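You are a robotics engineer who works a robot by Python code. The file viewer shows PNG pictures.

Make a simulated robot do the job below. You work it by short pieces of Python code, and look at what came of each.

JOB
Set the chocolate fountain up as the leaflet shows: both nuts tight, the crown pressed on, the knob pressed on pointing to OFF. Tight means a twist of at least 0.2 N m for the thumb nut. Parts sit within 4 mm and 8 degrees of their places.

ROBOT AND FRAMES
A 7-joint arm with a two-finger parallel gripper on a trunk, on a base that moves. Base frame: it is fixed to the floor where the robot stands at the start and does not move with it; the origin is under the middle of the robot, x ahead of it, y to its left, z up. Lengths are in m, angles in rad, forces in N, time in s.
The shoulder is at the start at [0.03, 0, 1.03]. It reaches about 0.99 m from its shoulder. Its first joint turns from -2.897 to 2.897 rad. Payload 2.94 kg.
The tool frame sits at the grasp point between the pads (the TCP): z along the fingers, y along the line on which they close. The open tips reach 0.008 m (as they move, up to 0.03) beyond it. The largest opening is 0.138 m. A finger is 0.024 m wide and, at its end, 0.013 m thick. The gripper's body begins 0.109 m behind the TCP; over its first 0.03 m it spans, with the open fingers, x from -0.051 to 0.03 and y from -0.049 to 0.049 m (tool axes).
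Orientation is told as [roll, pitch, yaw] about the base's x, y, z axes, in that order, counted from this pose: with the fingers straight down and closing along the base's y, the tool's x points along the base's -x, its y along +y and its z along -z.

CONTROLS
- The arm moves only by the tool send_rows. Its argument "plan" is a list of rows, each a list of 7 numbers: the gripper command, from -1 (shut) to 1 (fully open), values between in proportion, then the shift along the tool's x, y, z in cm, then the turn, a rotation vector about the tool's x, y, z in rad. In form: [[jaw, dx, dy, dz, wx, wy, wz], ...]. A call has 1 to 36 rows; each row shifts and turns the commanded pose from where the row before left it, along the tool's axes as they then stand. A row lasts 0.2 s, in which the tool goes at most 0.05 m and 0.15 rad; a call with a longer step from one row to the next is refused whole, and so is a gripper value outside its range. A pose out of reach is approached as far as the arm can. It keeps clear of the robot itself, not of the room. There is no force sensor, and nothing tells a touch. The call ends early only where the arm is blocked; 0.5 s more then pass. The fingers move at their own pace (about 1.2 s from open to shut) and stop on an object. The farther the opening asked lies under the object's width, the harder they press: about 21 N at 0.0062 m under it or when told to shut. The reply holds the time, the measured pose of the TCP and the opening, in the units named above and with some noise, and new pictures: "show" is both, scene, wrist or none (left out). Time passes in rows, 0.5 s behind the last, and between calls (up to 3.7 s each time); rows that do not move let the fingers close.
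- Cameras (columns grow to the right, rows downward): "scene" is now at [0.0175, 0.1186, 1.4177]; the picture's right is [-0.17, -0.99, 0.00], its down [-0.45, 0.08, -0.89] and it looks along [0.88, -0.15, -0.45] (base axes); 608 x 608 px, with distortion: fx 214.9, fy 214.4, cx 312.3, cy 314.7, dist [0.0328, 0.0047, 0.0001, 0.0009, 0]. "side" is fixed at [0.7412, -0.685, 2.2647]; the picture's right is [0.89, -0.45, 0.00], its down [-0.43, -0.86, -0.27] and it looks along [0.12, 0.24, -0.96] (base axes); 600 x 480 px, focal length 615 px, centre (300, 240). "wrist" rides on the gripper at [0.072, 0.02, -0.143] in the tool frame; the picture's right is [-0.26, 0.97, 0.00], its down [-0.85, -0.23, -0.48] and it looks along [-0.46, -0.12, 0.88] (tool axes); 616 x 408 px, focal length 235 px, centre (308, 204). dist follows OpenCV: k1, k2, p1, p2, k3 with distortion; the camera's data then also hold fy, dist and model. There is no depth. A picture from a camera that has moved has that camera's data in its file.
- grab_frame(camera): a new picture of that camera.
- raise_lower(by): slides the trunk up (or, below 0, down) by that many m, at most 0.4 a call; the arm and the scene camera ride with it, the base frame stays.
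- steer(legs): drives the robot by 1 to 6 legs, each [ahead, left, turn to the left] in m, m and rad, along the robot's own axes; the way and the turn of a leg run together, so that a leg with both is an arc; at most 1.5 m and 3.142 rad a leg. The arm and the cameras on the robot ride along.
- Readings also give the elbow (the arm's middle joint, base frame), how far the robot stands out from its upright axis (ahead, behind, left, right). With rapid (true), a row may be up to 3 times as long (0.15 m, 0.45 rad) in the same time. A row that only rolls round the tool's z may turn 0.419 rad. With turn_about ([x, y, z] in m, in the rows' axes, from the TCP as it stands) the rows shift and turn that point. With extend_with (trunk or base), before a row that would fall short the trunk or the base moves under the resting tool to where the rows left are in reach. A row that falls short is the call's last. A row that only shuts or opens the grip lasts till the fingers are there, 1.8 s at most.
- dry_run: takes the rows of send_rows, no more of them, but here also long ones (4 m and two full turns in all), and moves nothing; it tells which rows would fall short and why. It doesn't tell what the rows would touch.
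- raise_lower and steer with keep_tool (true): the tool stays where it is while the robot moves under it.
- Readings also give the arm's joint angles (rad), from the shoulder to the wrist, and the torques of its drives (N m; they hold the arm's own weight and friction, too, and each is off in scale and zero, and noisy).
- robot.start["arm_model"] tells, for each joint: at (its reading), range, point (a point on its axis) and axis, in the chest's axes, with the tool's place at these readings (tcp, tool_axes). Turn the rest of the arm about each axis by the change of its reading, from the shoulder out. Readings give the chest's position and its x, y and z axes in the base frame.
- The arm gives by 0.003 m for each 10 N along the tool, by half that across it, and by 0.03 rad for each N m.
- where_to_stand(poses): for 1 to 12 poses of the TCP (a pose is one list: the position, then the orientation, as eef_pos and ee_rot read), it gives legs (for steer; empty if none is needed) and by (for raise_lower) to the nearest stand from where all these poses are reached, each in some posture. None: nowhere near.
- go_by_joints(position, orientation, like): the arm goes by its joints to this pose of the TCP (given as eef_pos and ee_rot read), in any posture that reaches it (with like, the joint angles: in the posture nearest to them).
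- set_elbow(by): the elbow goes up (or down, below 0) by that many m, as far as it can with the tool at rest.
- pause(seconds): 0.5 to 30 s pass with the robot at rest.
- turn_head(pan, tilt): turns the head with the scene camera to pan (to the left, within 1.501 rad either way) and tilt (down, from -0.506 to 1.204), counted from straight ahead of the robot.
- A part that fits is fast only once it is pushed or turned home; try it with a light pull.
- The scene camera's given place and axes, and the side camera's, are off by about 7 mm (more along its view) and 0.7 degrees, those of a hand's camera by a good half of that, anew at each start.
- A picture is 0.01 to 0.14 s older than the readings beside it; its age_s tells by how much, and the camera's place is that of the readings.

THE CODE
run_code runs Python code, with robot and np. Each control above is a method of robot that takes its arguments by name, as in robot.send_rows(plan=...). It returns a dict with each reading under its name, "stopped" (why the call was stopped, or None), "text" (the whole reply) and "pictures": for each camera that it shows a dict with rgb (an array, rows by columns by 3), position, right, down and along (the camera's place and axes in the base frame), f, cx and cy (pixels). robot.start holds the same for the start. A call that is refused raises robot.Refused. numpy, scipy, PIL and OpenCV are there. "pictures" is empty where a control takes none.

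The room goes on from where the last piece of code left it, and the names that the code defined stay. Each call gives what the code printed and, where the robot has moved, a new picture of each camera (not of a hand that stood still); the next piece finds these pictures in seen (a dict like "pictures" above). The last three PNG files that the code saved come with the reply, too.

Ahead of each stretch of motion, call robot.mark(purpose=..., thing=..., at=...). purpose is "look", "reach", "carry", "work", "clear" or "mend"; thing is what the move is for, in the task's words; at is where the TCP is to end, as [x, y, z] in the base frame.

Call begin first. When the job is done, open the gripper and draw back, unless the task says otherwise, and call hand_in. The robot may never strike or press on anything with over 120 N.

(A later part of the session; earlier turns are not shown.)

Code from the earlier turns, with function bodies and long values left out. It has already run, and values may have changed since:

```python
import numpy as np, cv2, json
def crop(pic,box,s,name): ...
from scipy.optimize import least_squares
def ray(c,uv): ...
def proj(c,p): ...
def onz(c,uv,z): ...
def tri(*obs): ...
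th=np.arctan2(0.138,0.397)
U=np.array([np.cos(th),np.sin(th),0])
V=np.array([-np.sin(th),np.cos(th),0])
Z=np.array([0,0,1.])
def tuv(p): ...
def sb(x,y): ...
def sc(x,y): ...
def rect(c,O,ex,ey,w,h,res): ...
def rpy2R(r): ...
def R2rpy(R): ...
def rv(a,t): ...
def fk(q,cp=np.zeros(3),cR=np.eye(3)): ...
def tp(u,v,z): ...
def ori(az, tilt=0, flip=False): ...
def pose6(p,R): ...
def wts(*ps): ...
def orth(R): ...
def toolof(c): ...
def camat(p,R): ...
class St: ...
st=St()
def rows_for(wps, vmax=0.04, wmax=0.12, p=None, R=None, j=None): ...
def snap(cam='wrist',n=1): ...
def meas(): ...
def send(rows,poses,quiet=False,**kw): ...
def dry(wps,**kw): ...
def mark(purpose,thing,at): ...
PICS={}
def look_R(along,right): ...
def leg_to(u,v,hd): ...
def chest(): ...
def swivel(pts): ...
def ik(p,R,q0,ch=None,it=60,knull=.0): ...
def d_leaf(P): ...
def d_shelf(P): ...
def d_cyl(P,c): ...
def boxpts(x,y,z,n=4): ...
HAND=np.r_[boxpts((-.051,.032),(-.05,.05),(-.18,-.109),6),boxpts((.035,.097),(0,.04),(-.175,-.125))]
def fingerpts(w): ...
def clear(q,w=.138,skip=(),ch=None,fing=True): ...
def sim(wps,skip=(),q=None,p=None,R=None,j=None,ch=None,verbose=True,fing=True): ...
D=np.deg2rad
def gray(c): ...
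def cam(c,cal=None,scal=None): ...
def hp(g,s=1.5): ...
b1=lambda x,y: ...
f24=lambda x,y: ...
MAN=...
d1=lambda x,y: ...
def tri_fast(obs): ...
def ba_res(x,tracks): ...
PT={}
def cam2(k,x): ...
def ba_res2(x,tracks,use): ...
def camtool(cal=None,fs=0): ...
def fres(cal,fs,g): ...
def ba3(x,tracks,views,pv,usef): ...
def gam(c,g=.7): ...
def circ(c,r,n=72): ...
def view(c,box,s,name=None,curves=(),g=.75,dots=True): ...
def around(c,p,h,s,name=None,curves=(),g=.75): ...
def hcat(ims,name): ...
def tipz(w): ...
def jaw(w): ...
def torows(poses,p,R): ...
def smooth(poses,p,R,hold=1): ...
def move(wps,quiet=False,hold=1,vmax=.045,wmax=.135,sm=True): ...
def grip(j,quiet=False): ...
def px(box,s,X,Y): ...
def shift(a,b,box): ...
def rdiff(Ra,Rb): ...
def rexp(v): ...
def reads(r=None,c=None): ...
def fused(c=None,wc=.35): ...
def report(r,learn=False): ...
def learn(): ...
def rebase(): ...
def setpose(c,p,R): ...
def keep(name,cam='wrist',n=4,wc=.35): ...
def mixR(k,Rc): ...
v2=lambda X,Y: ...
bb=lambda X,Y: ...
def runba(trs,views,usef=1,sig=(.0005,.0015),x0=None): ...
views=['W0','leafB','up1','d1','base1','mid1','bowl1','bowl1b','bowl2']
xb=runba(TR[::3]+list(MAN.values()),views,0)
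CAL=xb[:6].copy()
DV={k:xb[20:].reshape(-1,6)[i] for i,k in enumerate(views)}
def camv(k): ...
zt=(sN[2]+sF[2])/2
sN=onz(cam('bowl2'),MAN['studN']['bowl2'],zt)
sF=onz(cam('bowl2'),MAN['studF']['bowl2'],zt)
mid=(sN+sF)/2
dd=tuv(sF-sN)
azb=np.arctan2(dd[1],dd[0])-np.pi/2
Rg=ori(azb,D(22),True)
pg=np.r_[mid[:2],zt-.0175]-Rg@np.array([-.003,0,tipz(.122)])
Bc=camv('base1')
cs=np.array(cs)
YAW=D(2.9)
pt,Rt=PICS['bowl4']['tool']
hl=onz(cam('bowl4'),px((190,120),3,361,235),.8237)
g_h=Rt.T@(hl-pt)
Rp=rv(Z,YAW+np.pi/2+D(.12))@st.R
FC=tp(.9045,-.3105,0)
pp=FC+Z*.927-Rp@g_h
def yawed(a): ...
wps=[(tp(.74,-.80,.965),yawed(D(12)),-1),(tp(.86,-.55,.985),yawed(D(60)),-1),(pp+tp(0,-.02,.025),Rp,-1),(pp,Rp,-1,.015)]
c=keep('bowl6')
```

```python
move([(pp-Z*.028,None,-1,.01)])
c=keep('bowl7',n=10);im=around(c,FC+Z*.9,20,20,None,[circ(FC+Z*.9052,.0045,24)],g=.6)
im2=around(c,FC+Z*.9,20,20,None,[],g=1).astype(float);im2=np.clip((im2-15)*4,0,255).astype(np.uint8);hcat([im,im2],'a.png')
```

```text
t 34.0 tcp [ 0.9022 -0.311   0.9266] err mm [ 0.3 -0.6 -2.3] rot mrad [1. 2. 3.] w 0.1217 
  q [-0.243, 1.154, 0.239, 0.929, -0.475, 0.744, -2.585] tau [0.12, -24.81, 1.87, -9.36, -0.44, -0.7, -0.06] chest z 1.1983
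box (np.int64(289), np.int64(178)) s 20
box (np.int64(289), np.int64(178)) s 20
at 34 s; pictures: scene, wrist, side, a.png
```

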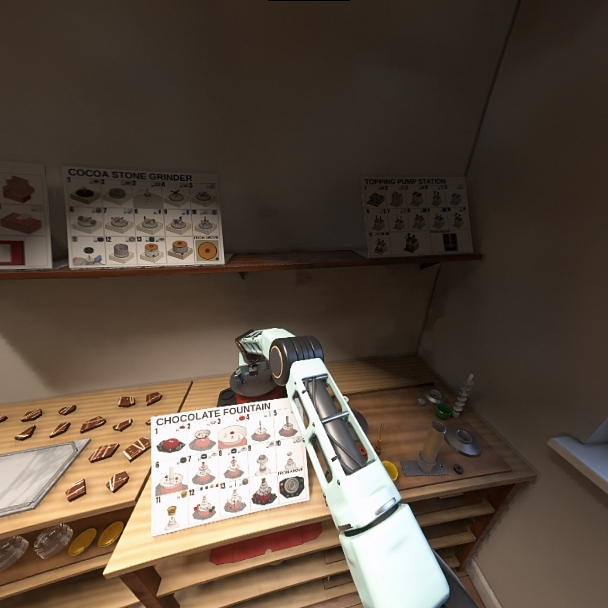

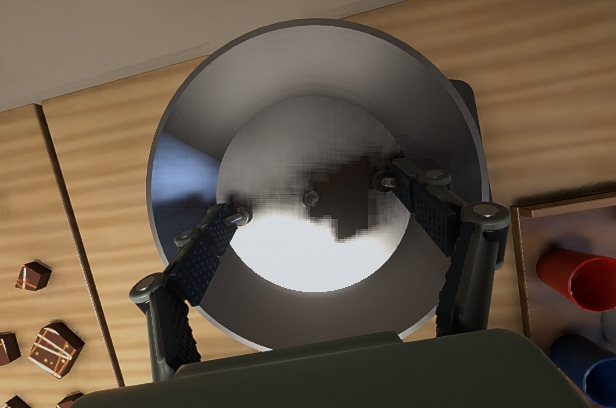

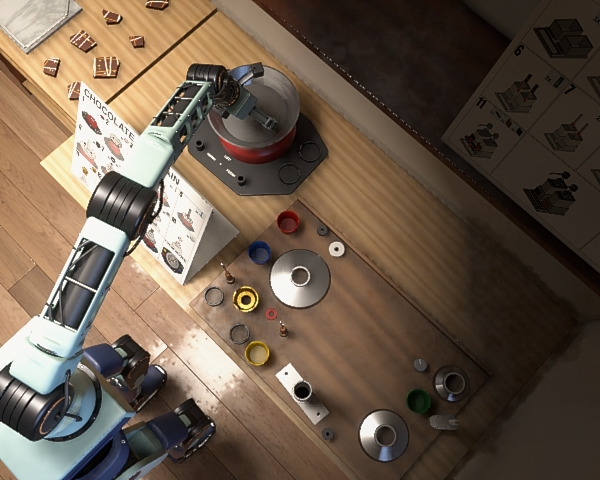

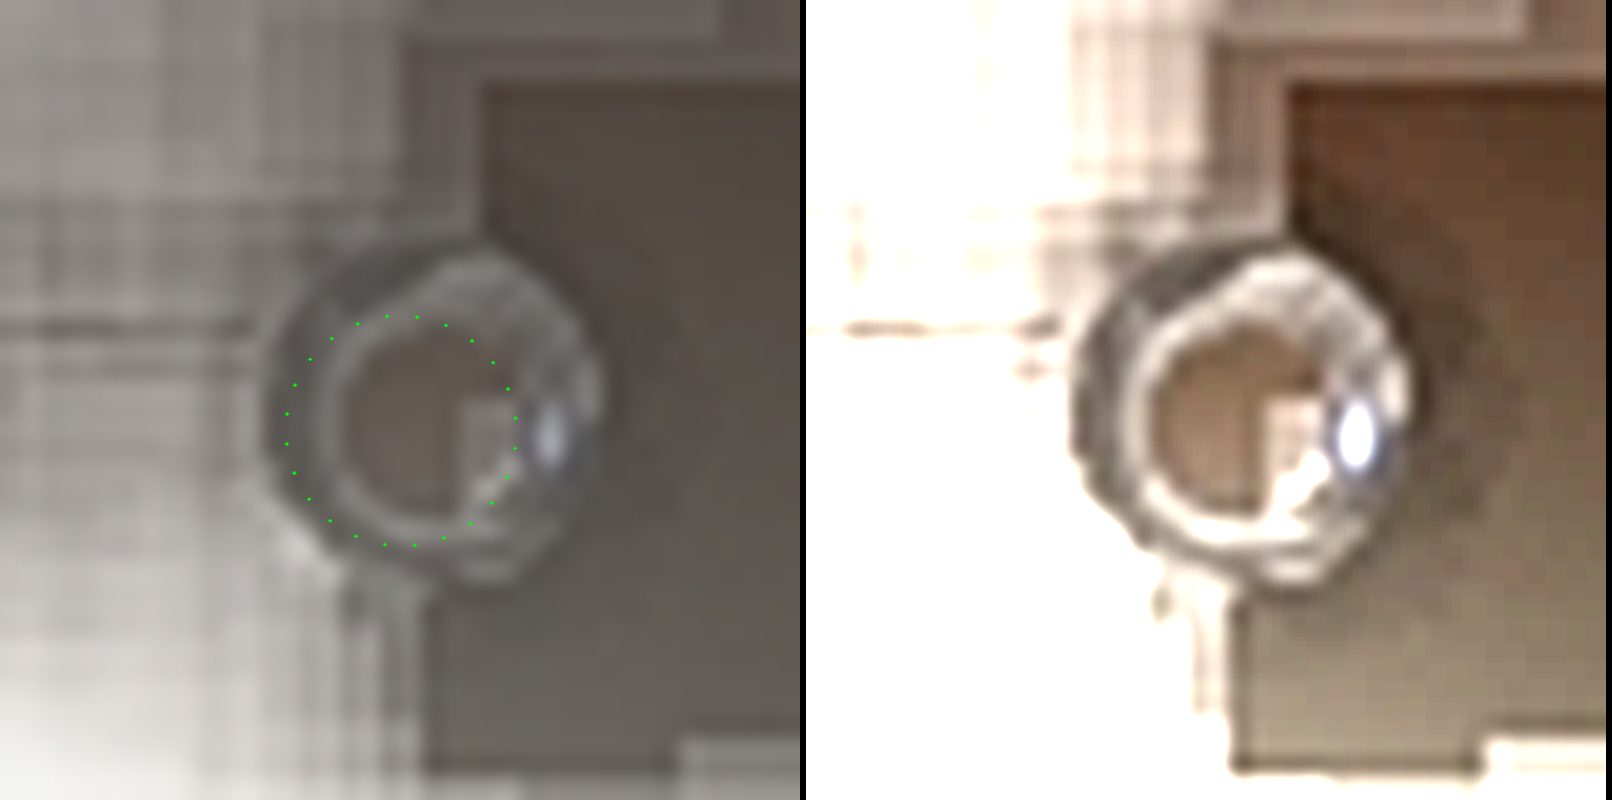

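```python
print(tuv(onz(cam('bowl7'),px((289,178),20,437,418),.9052)),tuv(onz(cam('bowl7'),px((289,178),20,432,412),.8968)))
move([(st.p+tp(0,-.001,-.004),None,-1,.005),(st.p+tp(0,-.001,-.015),None,-1,.005)])
c=keep('bowl8',n=6);print(shift(PICS['bowl7'],c,(150,150,190,230)),shift(PICS['bowl7'],c,(280,10,360,40)))
hcat([view(c,(130,0,500,360),3)],'a.png')
```

```text
[ 0.9047 -0.312   0.9052] [ 0.9043 -0.311   0.8968]
t 35.4 tcp [ 0.9026 -0.3117  0.9126] err mm [ 0.8 -0.2 -1.2] rot mrad [0. 1. 2.] w 0.1217 
  q [-0.244, 1.173, 0.234, 0.932, -0.48, 0.719, -2.578] tau [-0.48, -24.57, 1.67, -8.82, -0.56, -0.79, 0.06] chest z 1.1983
[0.0946 0.1415] [-0.5886 -0.2141]
at 35 s; pictures: scene, wrist, side, a.png
```

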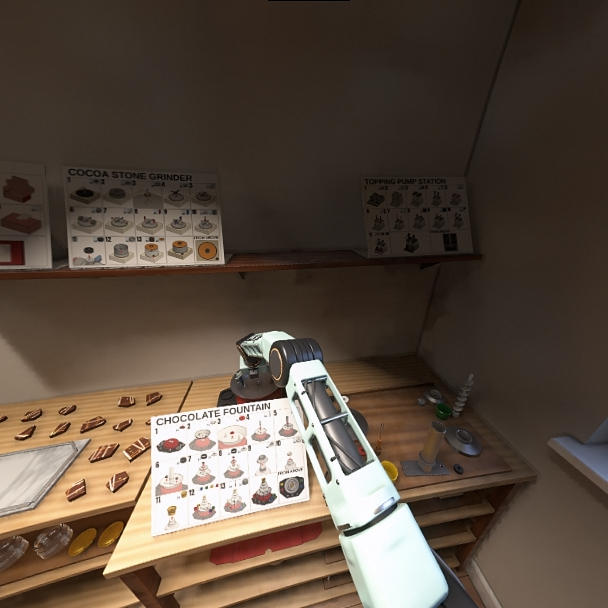

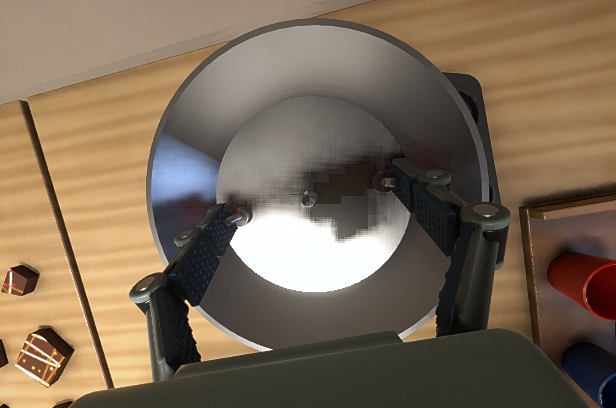

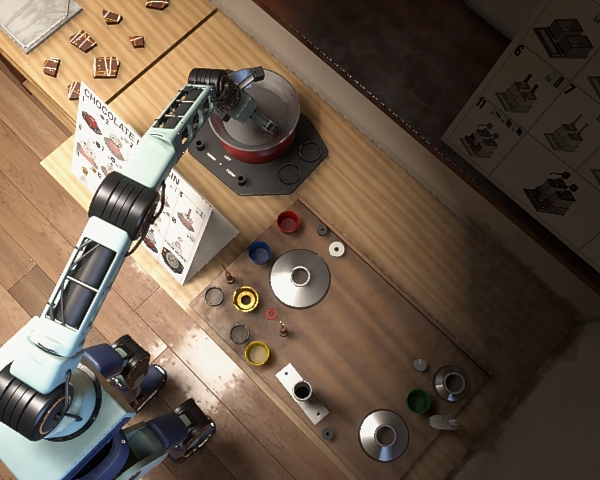

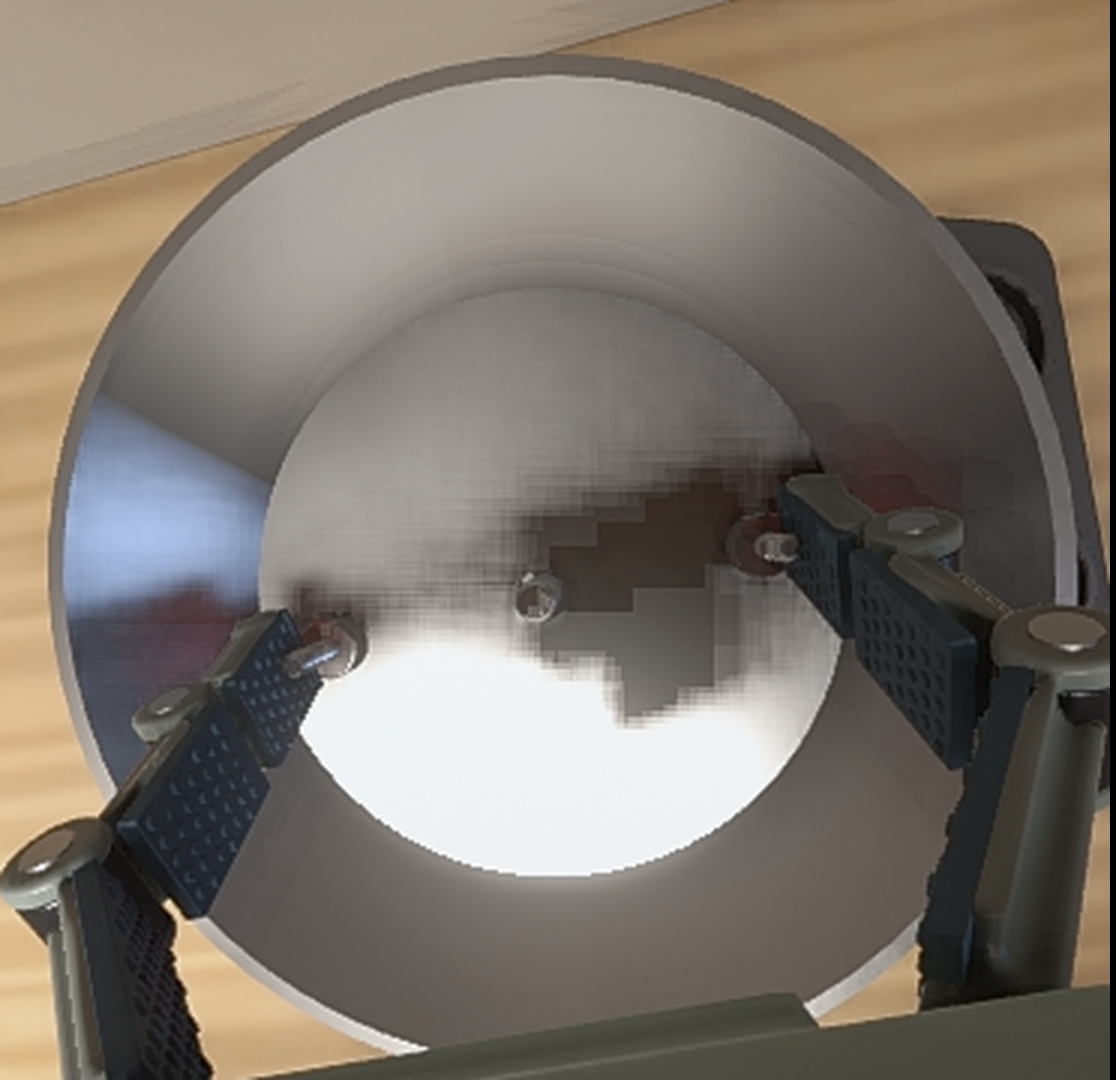

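```python
move([(st.p-Z*.004,None,-1,.003)])
c=keep('bowl9',n=6)
def edges(c,cen,r,srch=2.5,n=90,arc=None,normal=None,pol=0):
    cc=cam(c) if (isinstance(c,str) or c['cx']%1==0) else c
    a=np.linspace(0,2*np.pi,n,endpoint=False)
    if arc is not None: a=np.concatenate([np.linspace(th+D(x),th+D(y),max(4,int(n*abs(y-x)/360))) for x,y in arc])
    e=np.c_[np.cos(a),np.sin(a),0*a];uv=proj(cc,cen+r*e);tn=proj(cc,cen+r*e+1e-4*np.cross(Z,e))-uv;tn/=np.linalg.norm(tn,axis=1)[:,None]
    nn=np.c_[tn[:,1],-tn[:,0]];nn*=np.sign(np.sum(nn*(uv-proj(cc,cen)),1))[:,None]
    s=np.arange(-srch-.5,srch+.51,.125);img=np.sqrt(np.asarray(cc['rgb']).astype(np.float32)+4)
    prof=0
    for dt in(-.7,0,.7):
        xy=(uv[:,None]+nn[:,None]*s[None,:,None]+tn[:,None]*dt).astype(np.float32);prof=prof+cv2.remap(img,xy[...,0],xy[...,1],cv2.INTER_CUBIC)/3
    g=prof[:,8:]-prof[:,:-8];g=np.linalg.norm(g,axis=2) if pol==0 else pol*g.sum(2)/1.73
    k=g.argmax(1);ok=(k>0)&(k<g.shape[1]-1)&(g.max(1)>.25)&(uv.min(1)>3)&(uv[:,0]<612)&(uv[:,1]<404)
    return cc,(uv+nn*s[4:-4][k][:,None])[ok]
def fitc(cs,cen,r,free='xyr',srch=2.5,arc=None,pol=0,it=2,pr=True):
    if not isinstance(cs,list): cs=[cs]
    x=np.r_[cen,r];idx=['xyzr'.index(k) for k in free]
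    for i in range(it):
        ob=[]
        for j,c in enumerate(cs):
            cc,E=edges(c,x[:3],x[3],srch if i==0 else min(srch,1.5),arc=(arc[j] if isinstance(arc,dict) else arc),pol=pol)
            d=np.array(cc['right'])*((E[:,0]-cc['cx'])/cc['f'])[:,None]+np.array(cc['down'])*((E[:,1]-cc['cy'])/cc['f'])[:,None]+np.array(cc['along']);ob.append((cc,d))
        def res(y):
            xx=x.copy();xx[idx]=y;o=[]
            for cc,d in ob:
                t=(xx[2]-cc['position'][2])/d[:,2];Pp=cc['position']+d*t[:,None];o.append((np.linalg.norm(Pp[:,:2]-xx[:2],axis=1)-xx[3])*cc['f']/t)
            return np.concatenate(o)
        s=least_squares(res,x[idx],loss='cauchy',f_scale=.3,x_scale=.001);x[idx]=s.x
    if pr: print('circle',tuv(x[:3]),'r %.4f'%x[3],'inl %d/%d'%((np.abs(s.fun)<.5).sum(),len(s.fun)))
    return x[:3],x[3]
cf,rf=fitc(['bowl1b','bowl2','bowl3'],PT['hole'],.0795,'xyzr')
for k in['bowl4','bowl7','bowl8','bowl9']:
    pt,Rt=PICS[k]['tool'];ce,_=fitc(k,pt+Rt@g_h,rf,'xyz');print(k,Rt.T@(ce-pt)*1e3)
```

```text
t 36.5 tcp [ 0.9027 -0.3115  0.9123] err mm [ 0.8 -0.1  2.5] rot mrad [-1. -3.  2.] w 0.1217 
  q [-0.246, 1.175, 0.232, 0.93, -0.482, 0.716, -2.574] tau [-0.2, -19.87, 2.06, -5.74, -0.1, -0.04, -0.05] chest z 1.1984
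circle [ 0.697  -0.864   0.8238] r 0.0797 inl 216/262
circle [ 0.6969 -0.8637  0.8237] r 0.0797 inl 77/88
bowl4 [-9.3349  0.2384 28.4597]
circle [ 0.9039 -0.3107  0.8975] r 0.0797 inl 64/79
bowl7 [-9.4156  0.0043 28.413 ]
circle [ 0.9043 -0.3115  0.8832] r 0.0797 inl 67/78
bowl8 [-9.4086 -0.0101 28.4456]
circle [ 0.9044 -0.3115  0.8815] r 0.0797 inl 70/79
bowl9 [-9.4863  0.0714 28.4386]
at 37 s; pictures: scene, wrist, side
```

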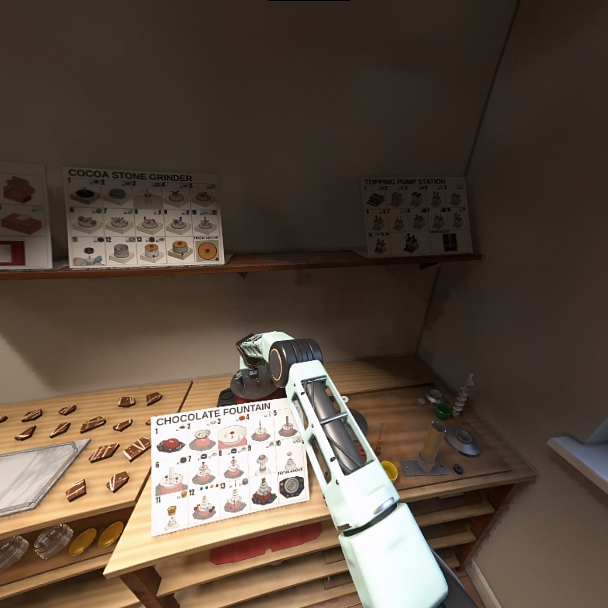

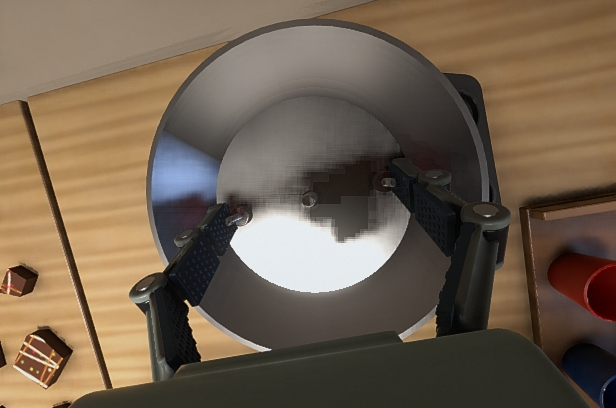

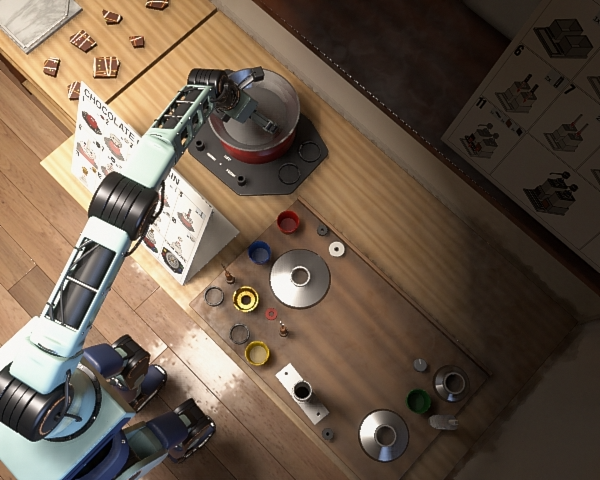

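```python
PICS['D1']=snap('side',12);DD=cam('D1')
def ztop(c,uv,xy):
    o,d=ray(c,uv);t=((xy[:2]-o[:2])@d[:2])/(d[:2]@d[:2]);return o+d*t
view('D1',(195,200,350,370),7,'a.png',g=.8)
view('D1',(265,340,490,480),6,'b.png',g=.6)
view('mid1',(300,70,616,340),4.5,'c.png',g=.7)
```

```text
at 37 s; pictures: a.png, b.png, c.png
```

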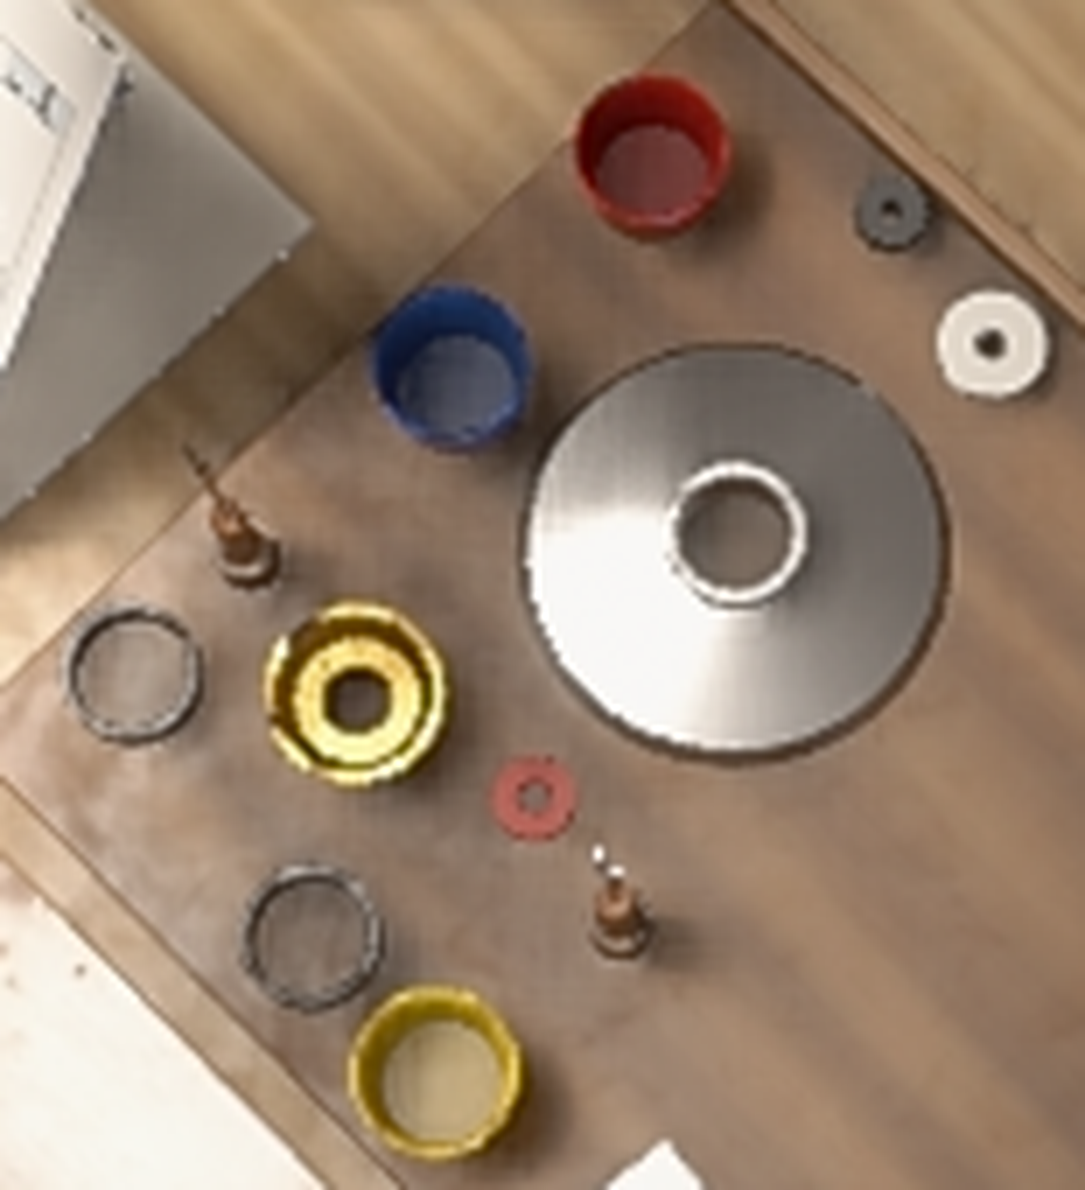

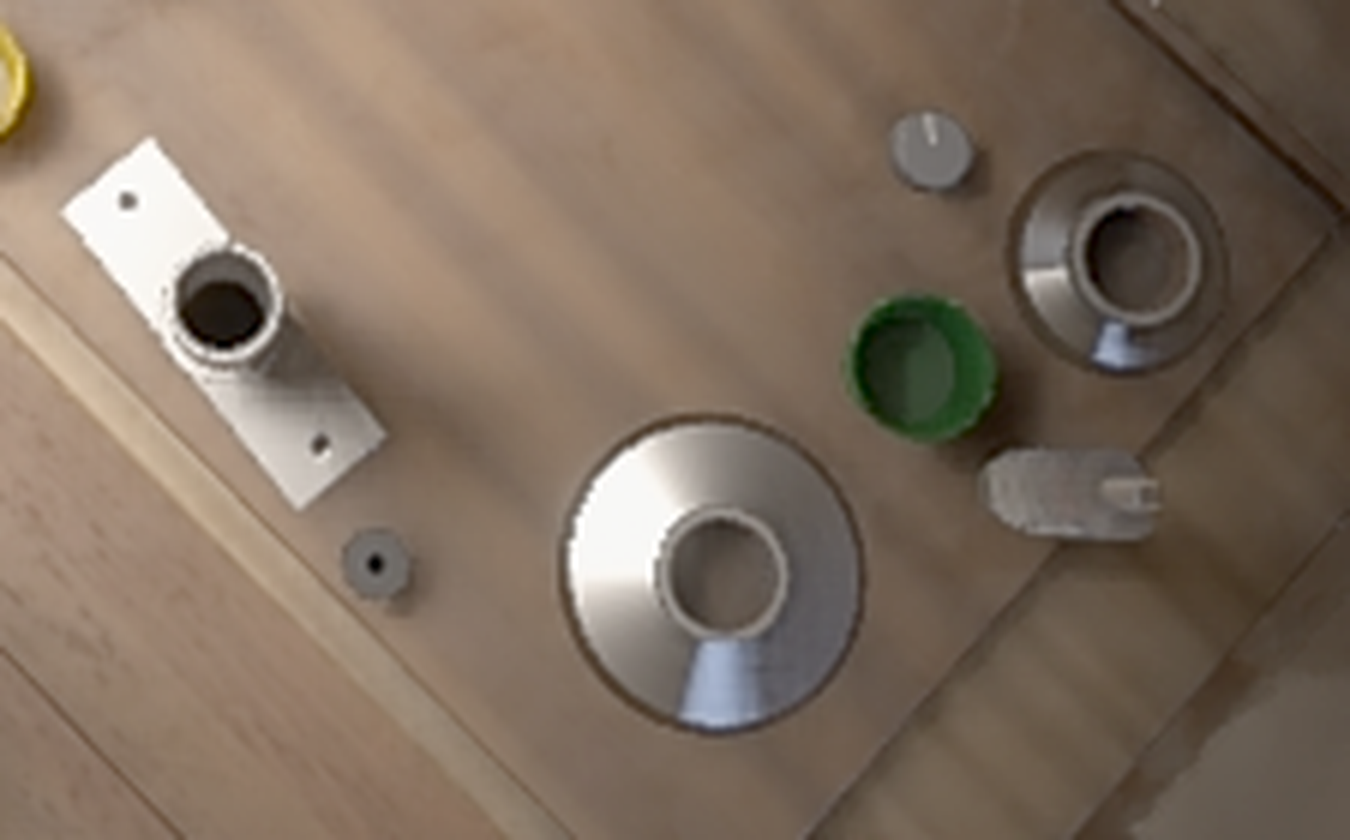

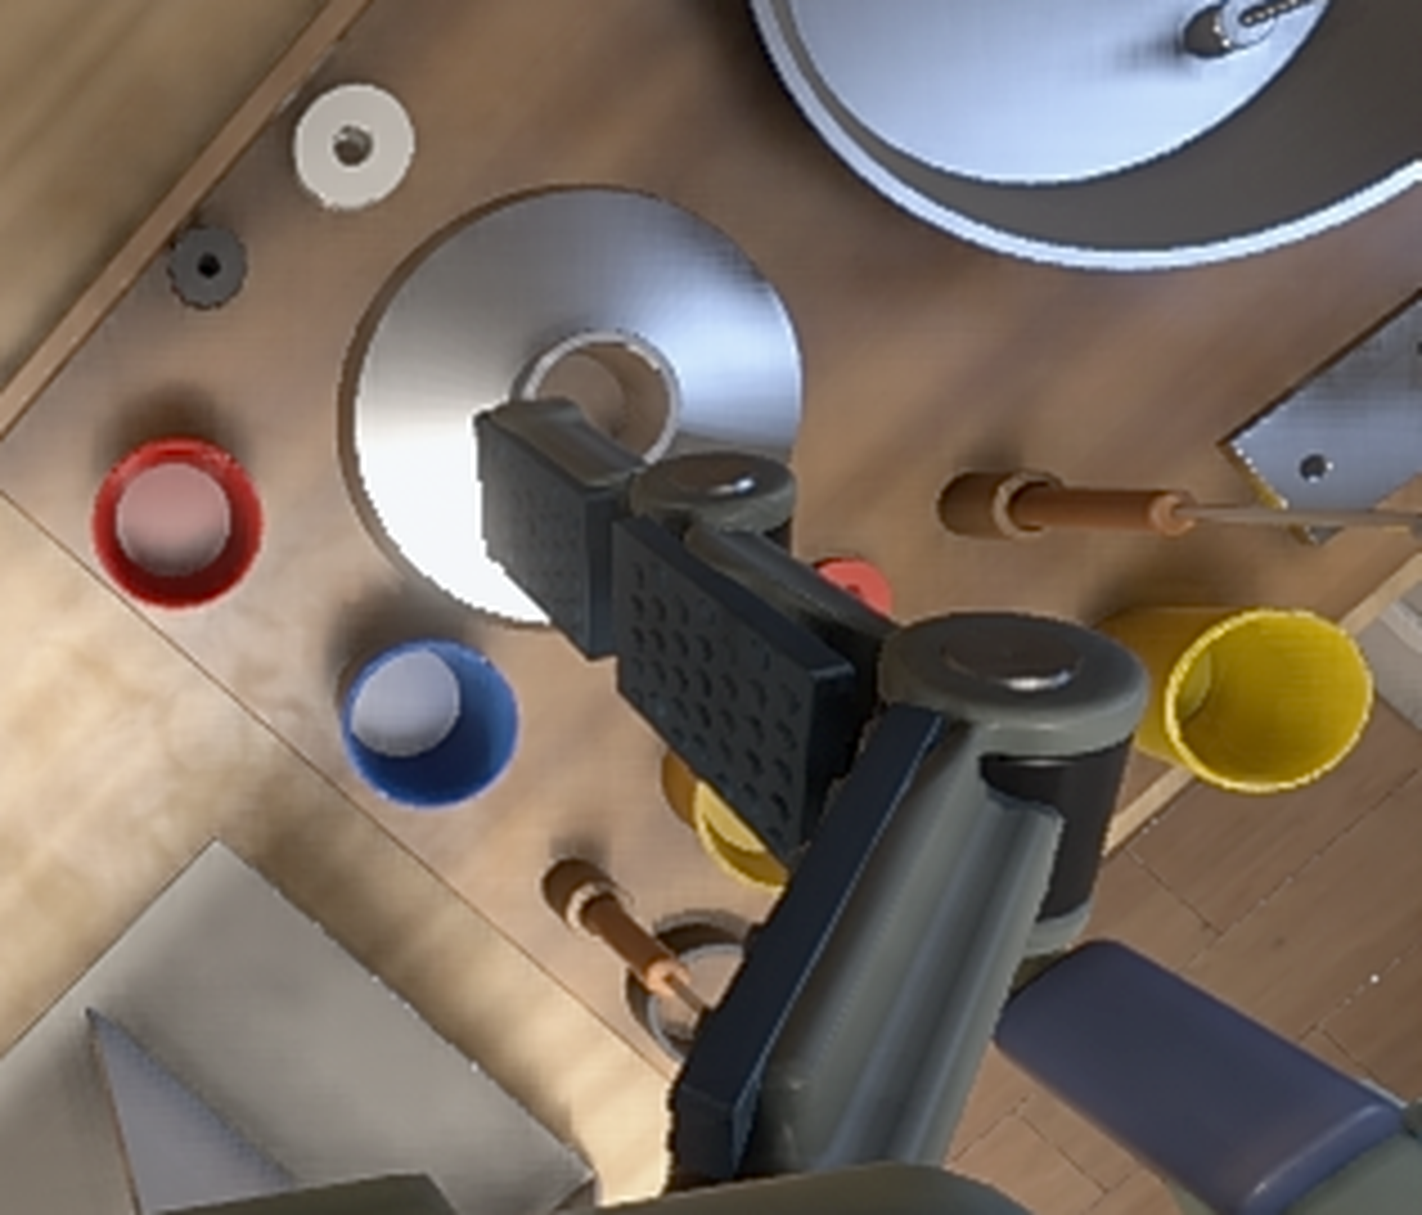

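```python
da=lambda X,Y:px((195,200),7,X,Y);db=lambda X,Y:px((265,340),6,X,Y);m1=lambda X,Y:px((300,70),4.5,X,Y)
M1=camv('mid1')
f2h=tri_fast([(M1,m1(1173,513)),(DD,da(614,900)),(camv('bowl1'),px((395,140),6,325,835))]);print('fork2 handle top',tuv(f2h))
f2s=tri_fast([(M1,m1(1025,505)),(camv('bowl1'),px((395,140),6,205,738))]);print('fork2 socket top',tuv(f2s))
f1h=tri_fast([(M1,m1(668,975)),(DD,da(227,518))]);print('fork1 handle top',tuv(f1h))
print('tips',tuv(ztop(DD,da(186,447),f1h)),tuv(ztop(DD,da(598,850),f2h)), tuv(ztop(cam('up1'),(83,101),f1h)),tuv(ztop(cam('leafB'),(3,221),f1h)))
print('socket base',tuv(ztop(M1,m1(968,503),f2s)))
OB={}
def two(k,a,b,r,views):
    p=tri_fast([a,b]);print(k,tuv(p),end=' ');OB[k]=fitc(views,p,r,'xyzr',srch=1.5)
two('red',(M1,m1(179,522)),(DD,da(652,152)),.026,[M1,DD,camv('d1')])
two('blue',(M1,m1(431,722)),(DD,da(452,365)),.026,[M1,DD])
two('yellow',(M1,m1(1268,700)),(DD,da(436,1072)),.026,[M1,DD])
two('white',(M1,m1(354,147)),(DD,da(992,344)),.018,[M1,DD,camv('d1'),camv('bowl1')])
two('tierL',(M1,m1(602,405)),(DD,da(737,534)),.023,[M1,DD,camv('bowl1')])
for k,uv,z in[('crown',da(356,693),.85),('ring1',da(134,675),.83),('ring2',da(313,936),.83),('towertop',db(226,300),1.0),('knob',db(932,150),.83),('tierS',db(1138,258),.85),('tierM',db(722,574),.85),('green',db(922,368),.85),('augertop',db(1146,494),1.0),('augerbot',db(1020,492),.82)]: print(k,tuv(onz(DD,uv,z)))
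print('bowl rim');fitc(['bowl1b','bowl2','bowl3'],cf+Z*.045,.115,'xyzr',srch=4)
view('up1',(0,0,150,170),7,'a.png');view('leafB',(0,0,90,250),5,'b.png')
```

```text
fork2 handle top [ 0.5787 -0.7294  0.8796]
fork2 socket top [ 0.58   -0.7296  0.8325]
fork1 handle top [ 0.5794 -0.5494  0.8795]
tips [ 0.5784 -0.5491  0.9817] [ 0.5775 -0.7286  0.995 ] [ 0.581  -0.5483  0.9664] [ 0.5866 -0.5443  0.9595]
socket base [ 0.5799 -0.7294  0.81  ]
red [ 0.7731 -0.5544  0.8515] circle [ 0.7734 -0.5536  0.8522] r 0.0265 inl 192/256
blue [ 0.6716 -0.5593  0.8527] circle [ 0.6716 -0.5589  0.8558] r 0.0257 inl 122/174
yellow [ 0.5009 -0.7237  0.8529] circle [ 0.5002 -0.7252  0.8525] r 0.0260 inl 105/164
white [ 0.8106 -0.6814  0.8254] circle [ 0.8108 -0.6812  0.8265] r 0.0188 inl 355/359
tierL [ 0.6986 -0.6674  0.8409] circle [ 0.6984 -0.6669  0.8411] r 0.0235 inl 135/200
crown [ 0.5701 -0.6158  0.85  ]
ring1 [ 0.5234 -0.5538  0.83  ]
ring2 [ 0.5043 -0.6602  0.83  ]
towertop [ 0.5105 -0.8579  1.    ]
knob [ 0.7436 -1.0086  0.83  ]
tierS [ 0.7638 -1.0883  0.85  ]
tierM [ 0.5714 -1.0524  0.85  ]
green [ 0.6774 -1.0567  0.85  ]
augertop [ 0.6772 -1.1181  1.    ]
augerbot [ 0.6734 -1.1164  0.82  ]
bowl rim
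circle [ 0.697  -0.8618  0.8691] r 0.1148 inl 24/60
at 37 s; pictures: a.png, b.png
```

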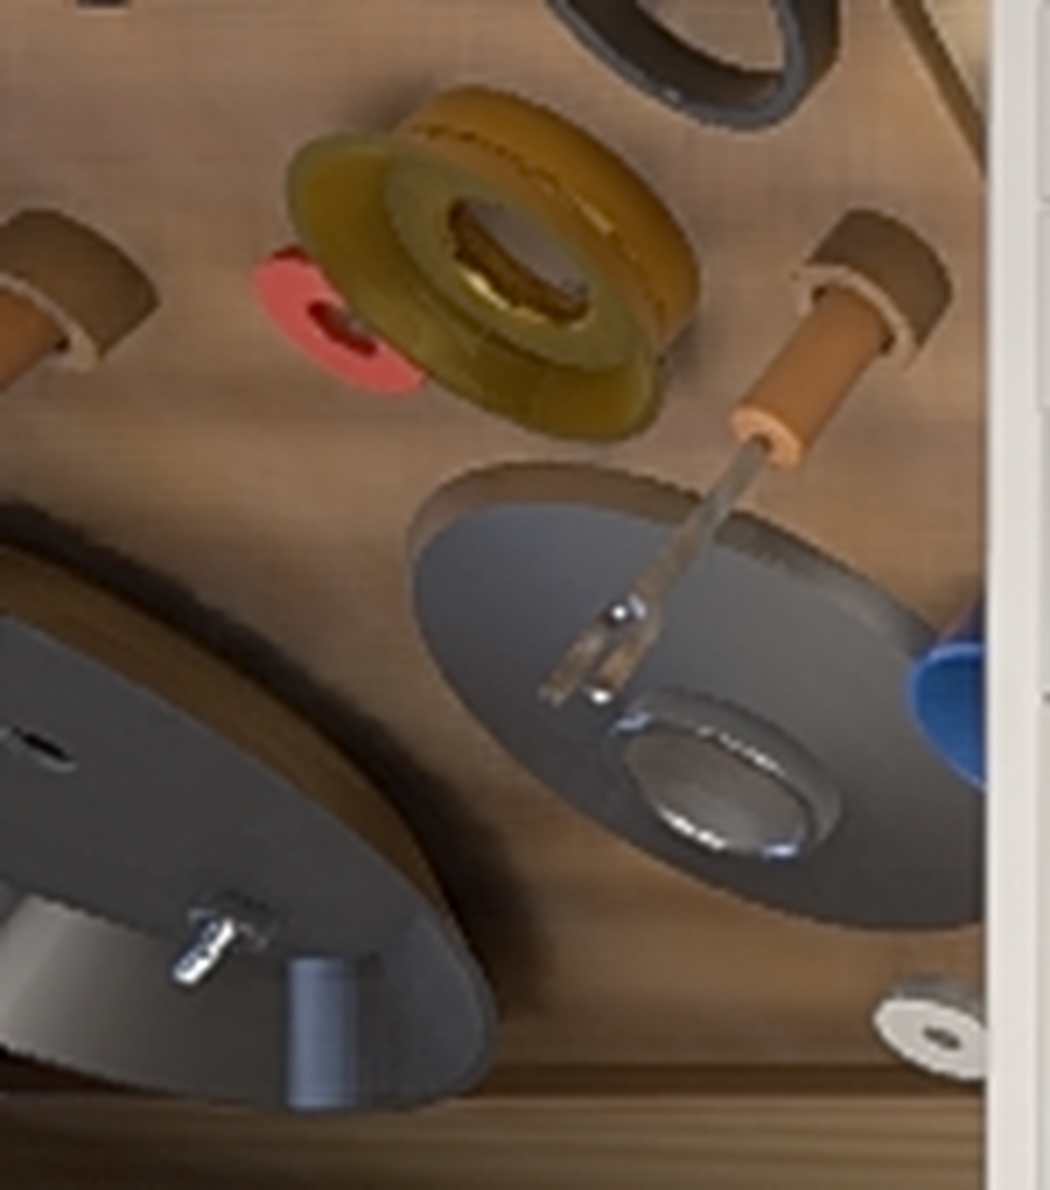

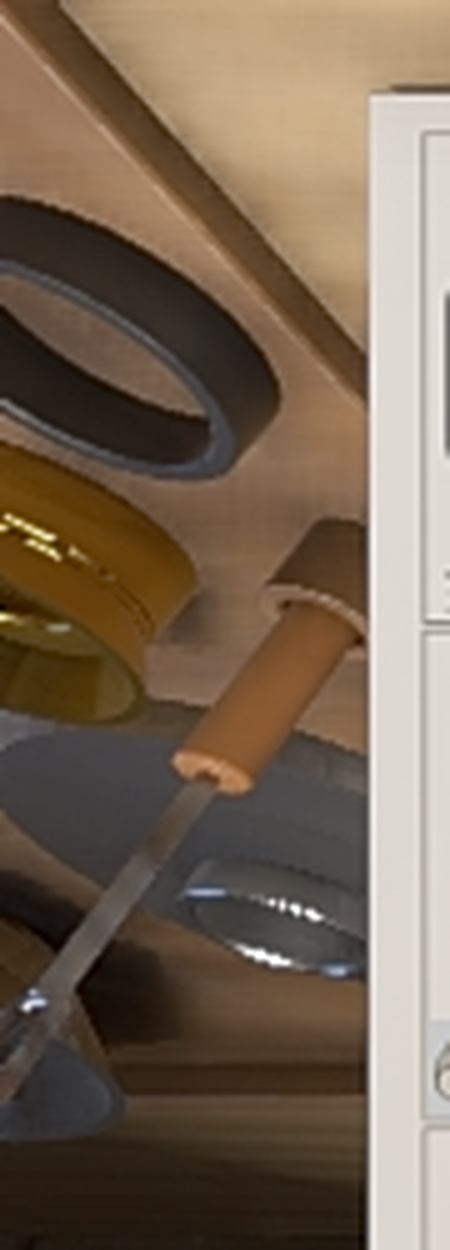

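```python
TZ=.810
def cloud(u,v,prof,step=.005):
    o=[]
    for (r0,z0),(r1,z1) in zip(prof[:-1],prof[1:]):
        for t in np.linspace(0,1,int(np.hypot(r1-r0,z1-z0)/step)+2):
            r=r0+(r1-r0)*t;o.append(circ(tp(u,v,z0+(z1-z0)*t),r,max(4,int(2*np.pi*r/step))))
    return np.vstack(o)
PROF=dict(cup=[(.019,0),(.0265,.043)],fork=[(.011,0),(.011,.023),(.006,.024),(.006,.07),(.002,.071),(.002,.13),(.006,.14),(.006,.17)],
 ring=[(.0235,0),(.0235,.02)],crown=[(.024,0),(.024,.022),(.031,.045)],nut=[(.014,0),(.014,.017)],white=[(.019,0),(.019,.017)],knob=[(.016,0),(.016,.025)],
 tierL=[(.072,0),(.07,.005),(.024,.022),(.0235,.032)],tierM=[(.059,0),(.057,.005),(.024,.022),(.0235,.032)],tierS=[(.044,0),(.042,.005),(.024,.022),(.0235,.032)],
 tower=[(.02,0),(.02,.205)],auger=[(.016,0),(.016,.18),(.005,.181),(.005,.215)],seal=[(.014,0),(.014,.007)],
 bowl=[(.0,0),(.08,0),(.112,.045),(.116,.046)],motor=[(.095,-.07),(.095,-.015)],stud=[(.008,0),(.008,.01),(.003,.011),(.003,.032)],holder=[(.011,0),(.011,.026)])
OBS={}
def put(name,kind,u,v,z=TZ): OBS[name]=cloud(u,v,[(r,z+h) for r,h in PROF[kind]],.008 if kind in('bowl','motor') else .005)
LOC=dict(red=('cup',.7734,-.5536),blue=('cup',.6716,-.559),yellow=('cup',.5005,-.7245),green=('cup',.6774,-1.0567),fork1=('fork',.5794,-.5494),fork2=('fork',.5795,-.7295),ring1=('ring',.5234,-.5538),ring2=('ring',.5043,-.6602),crown=('crown',.5701,-.6158),nut1=('nut',.8217,-.6235),nut2=('nut',.4862,-.9601),white=('white',.8108,-.6812),knob=('knob',.7436,-1.0086),tierL=('tierL',.6984,-.667),tierM=('tierM',.5714,-1.0524),tierS=('tierS',.7638,-1.0883),tower=('tower',.5095,-.8582),auger=('auger',.675,-1.117),seal=('seal',.5893,-.6777))
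for k,(kd,u,v) in LOC.items(): put(k,kd,u,v)
FU,FV,FZ=.9044,-.3115,.8828
Uf=rv(Z,YAW)@U;Vf=rv(Z,YAW)@V;FC=tp(FU,FV,0)
put('bowl','bowl',FU,FV,FZ);put('motor','motor',FU,FV,FZ)
for n_,s_ in(('studL',1),('studR',-1)): q_=tuv(FC+Vf*.058*s_);put(n_,'stud',q_[0],q_[1],FZ)
put('holdL','holder',.7666,-.2445,.812);put('holdR','holder',.774,-.3885,.812)
def dbox(P,lo,hi):
    d=np.maximum(np.array(lo)-P,P-np.array(hi));return np.linalg.norm(np.maximum(d,0),axis=1)+np.minimum(d.max(1),0)
def handdist(Pt,w,fing=True):
    d=np.minimum(dbox(Pt,(-.051,-.05,-.18),(.032,.05,-.109)),dbox(Pt,(.03,0,-.18),(.1,.04,-.127)))
    Q=Pt.copy();Q[:,1]=np.abs(Q[:,1]);tz=tipz(w)
    if fing:
        d=np.minimum(d,dbox(Q,(-.012,w/2,tz-.035),(.012,w/2+.013,tz)));d=np.minimum(d,dbox(Q,(-.0145,w/2,tz-.092),(.0145,w/2+.024,tz-.031)))
    a=np.array([w/2+.012,tz-.08]);b=np.array([.031,-.118]);q=Q[:,1:]-a;t=np.clip(q@(b-a)/((b-a)@(b-a)),0,1)
    d2=np.linalg.norm(q-t[:,None]*(b-a),axis=1)-.013;dx=np.abs(Q[:,0])-.0145
    return np.minimum(d,np.hypot(np.maximum(d2,0),np.maximum(dx,0))+np.minimum(np.maximum(d2,dx),0))
def segd(P,a,b,r0,r1):
    t=np.clip((P-a)@(b-a)/((b-a)@(b-a)),0,1);return np.linalg.norm(P-a-t[:,None]*(b-a),axis=1)-(r0+(r1-r0)*t)
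HELD=[None]
def clear(q,w=.138,skip=(),ch=None,fing=True):
    t,R,pts,axs=fk(q,*(ch or chest()))
    H=np.r_[HAND,fingerpts(w)];P=[H@R.T+t];rad=[np.zeros(len(H))]
    caps=[(t-R[:,2]*.18,pts[5],.042,.045),(pts[5],pts[4],.052,.05),(pts[4],pts[3],.06,.08)]
    for a,b,r0,r1 in caps:
        s=np.linspace(0,1,10);P.append(a+(b-a)*s[:,None]);rad.append(r0+(r1-r0)*s)
    if HELD[0] is not None: P.append(HELD[0]@R.T+t);rad.append(np.zeros(len(HELD[0])))
    P=np.vstack(P);rad=np.concatenate(rad)
    o={'leaf':(d_leaf(P)-rad).min(),'shelf':(d_shelf(P)-rad).min(),'table':(P[len(HAND):,2]-rad[len(HAND):]).min()-TZ+.02}
    for k,C in OBS.items():
        if k in skip: continue
        m=handdist((C-t)@R,w,fing).min()
        for a,b,r0,r1 in caps[:2]: m=min(m,segd(C[::3],a,b,r0,r1).min())
        if HELD[0] is not None and m<.3: m=min(m,cKDTree(C).query(HELD[0]@R.T+t)[0].min())
        o[k]=m
    return o
from scipy.spatial import cKDTree
def ikfrom(p,R,q0=None,ch=None):
    q=np.array(st.last['joint angles']) if q0 is None else q0
    t,Rt,_,_=fk(q,*(ch or chest()));rr=rdiff(Rt,R)
    for s in np.linspace(.1,1,10): q,e=ik(t+(p-t)*s,rexp(rr*s)@Rt,q,ch)
    return q,e
def scan(pt,g,w,azs,ts,skip,flip=True,q0=None,ch=None):
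    for t in ts:
        for az in azs:
            R=ori(D(az),D(t),flip);p=pt-R@np.array(g);q,e=ikfrom(p,R,q0,ch)
            cl=sorted([(round(float(v),3),k) for k,v in clear(q,w,skip,ch).items() if k!='table'])[:3]
            print(t,az,'e%.3f'%e,np.round(q,2),cl)
scan(tp(.5893,-.6777,.812),(-.004,0,.029),.042,[-110,-90,-70,-60,-50,-40,-20,0],[18,25],('seal',))
```

```text
18 -110 e0.000 [-0.19  0.88 -0.36  1.94 -0.06  0.45 -1.22] [(-0.004, 'crown'), (0.004, 'tierL'), (0.008, 'fork1')]
18 -90 e0.000 [-0.2   0.84 -0.36  2.05 -0.18  0.28 -1.43] [(0.003, 'tierL'), (0.006, 'crown'), (0.01, 'fork2')]
18 -70 e0.000 [-0.2   0.81 -0.36  2.15 -0.31  0.1  -1.65] [(0.004, 'tierL'), (0.009, 'fork2'), (0.012, 'crown')]
18 -60 e0.000 [-0.18  0.8  -0.37  2.19 -0.37  0.01 -1.77] [(0.003, 'tierL'), (0.007, 'fork1'), (0.007, 'fork2')]
18 -50 e0.000 [-0.15  0.79 -0.36  2.23 -0.43 -0.07 -1.91] [(0.004, 'crown'), (0.004, 'tierL'), (0.005, 'fork2')]
18 -40 e0.000 [-0.11  0.78 -0.35  2.26 -0.49 -0.15 -2.05] [(-0.001, 'crown'), (0.003, 'fork2'), (0.006, 'tierL')]
18 -20 e0.000 [ 0.05  0.76 -0.27  2.28 -0.62 -0.24 -2.37] [(-0.01, 'crown'), (0.001, 'fork2'), (0.014, 'tierL')]
18 0 e0.000 [ 0.32  0.74 -0.08  2.27 -0.79 -0.23 -2.7 ] [(-0.012, 'crown'), (-0.002, 'fork2'), (0.023, 'tierL')]
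25 -110 e0.000 [-0.33  0.95 -0.44  1.9  -0.1   0.52 -1.1 ] [(-0.009, 'crown'), (-0.003, 'fork1'), (0.004, 'tierL')]
25 -90 e0.000 [-0.39  0.91 -0.48  2.05 -0.22  0.29 -1.27] [(-0.005, 'fork1'), (-0.001, 'crown'), (0.003, 'tierL')]
25 -70 e0.000 [-0.45  0.9  -0.54  2.19 -0.33  0.03 -1.48] [(-0.009, 'fork1'), (0.004, 'tierL'), (0.006, 'crown')]
25 -60 e0.000 [-0.46  0.9  -0.57  2.25 -0.37 -0.11 -1.6 ] [(0.0, 'fork1'), (0.001, 'crown'), (0.004, 'tierL')]
25 -50 e0.000 [-0.45  0.9  -0.59  2.3  -0.4  -0.24 -1.75] [(-0.003, 'crown'), (0.005, 'tierL'), (0.009, 'fork2')]
25 -40 e0.000 [-0.4   0.9  -0.59  2.34 -0.43 -0.36 -1.92] [(-0.007, 'crown'), (0.005, 'fork2'), (0.007, 'tierL')]
25 -20 e0.000 [-0.22  0.86 -0.53  2.37 -0.55 -0.53 -2.3 ] [(-0.012, 'crown'), (0.003, 'fork2'), (0.015, 'tierL')]
25 0 e0.000 [ 0.08  0.81 -0.36  2.35 -0.76 -0.56 -2.65] [(-0.011, 'crown'), (0.001, 'fork2'), (0.024, 'tierL')]
at 37 s; pictures: none, as the robot has not moved
```

```python
mark('clear','bowl',st.p+Z*.04)
grip(1)
move([(st.p+Z*.045,None,1,.03)]);learn()
c=keep('bowl10',n=8)
cb,_=fitc('bowl10',FC+Z*FZ,rf,'xyz')
view(c,(220,150,410,250),7,'a.png',[circ(FC+Z*.9052,.0045,24),circ(FC+Vf*.058+Z*(FZ+.0316),.003,12),circ(FC-Vf*.058+Z*(FZ+.0316),.003,12)])
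scan(tp(.5893,-.6777,.813),(-.006,0,.029),.037,[-90,-85,-80,-75,-70],[15,17],('seal',))
```

```text
t 37.3 tcp [ 0.9011 -0.3111  0.9085] err mm [-0.8  0.3 -1.4] rot mrad [1. 6. 3.] w 0.1379 
  q [-0.244, 1.185, 0.237, 0.918, -0.478, 0.726, -2.581] tau [-0.24, -22.08, 1.55, -7.74, -0.32, -0.36, 0.07] chest z 1.1983
t 38.6 tcp [ 0.9028 -0.3115  0.9531] err mm [ 0.9 -0.1 -1.8] rot mrad [1. 6. 3.] w 0.1379 
  q [-0.234, 1.119, 0.258, 0.922, -0.468, 0.791, -2.602] tau [-0.52, -20.97, 1.49, -7.65, -0.43, -0.4, 0.05] chest z 1.1983
circle [ 0.9037 -0.3109  0.8822] r 0.0797 inl 87/88
15 -90 e0.000 [-0.1   0.81 -0.29  2.05 -0.19  0.28 -1.48] [(0.006, 'tierL'), (0.007, 'fork2'), (0.011, 'crown')]
15 -85 e0.000 [-0.1   0.8  -0.29  2.07 -0.22  0.25 -1.54] [(0.006, 'fork2'), (0.006, 'tierL'), (0.012, 'crown')]
15 -80 e0.000 [-0.09  0.8  -0.28  2.09 -0.25  0.21 -1.6 ] [(0.006, 'fork2'), (0.007, 'tierL'), (0.014, 'crown')]
15 -75 e0.000 [-0.09  0.79 -0.28  2.11 -0.28  0.17 -1.65] [(0.006, 'fork2'), (0.007, 'tierL'), (0.016, 'crown')]
15 -70 e0.000 [-0.08  0.78 -0.27  2.13 -0.31  0.14 -1.72] [(0.005, 'fork2'), (0.006, 'tierL'), (0.016, 'crown')]
17 -90 e0.000 [-0.16  0.83 -0.33  2.05 -0.21  0.28 -1.43] [(0.006, 'tierL'), (0.009, 'crown'), (0.01, 'fork2')]
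17 -85 e0.000 [-0.16  0.82 -0.33  2.08 -0.24  0.24 -1.49] [(0.006, 'tierL'), (0.009, 'fork2'), (0.011, 'crown')]
17 -80 e0.000 [-0.16  0.81 -0.33  2.1  -0.27  0.2  -1.54] [(0.007, 'tierL'), (0.009, 'fork2'), (0.012, 'crown')]
17 -75 e0.000 [-0.16  0.8  -0.33  2.12 -0.3   0.15 -1.6 ] [(0.007, 'tierL'), (0.009, 'fork2'), (0.014, 'crown')]
17 -70 e0.000 [-0.15  0.8  -0.33  2.14 -0.33  0.11 -1.66] [(0.006, 'tierL'), (0.008, 'fork2'), (0.014, 'crown')]
at 39 s; pictures: scene, wrist, side, a.png
```

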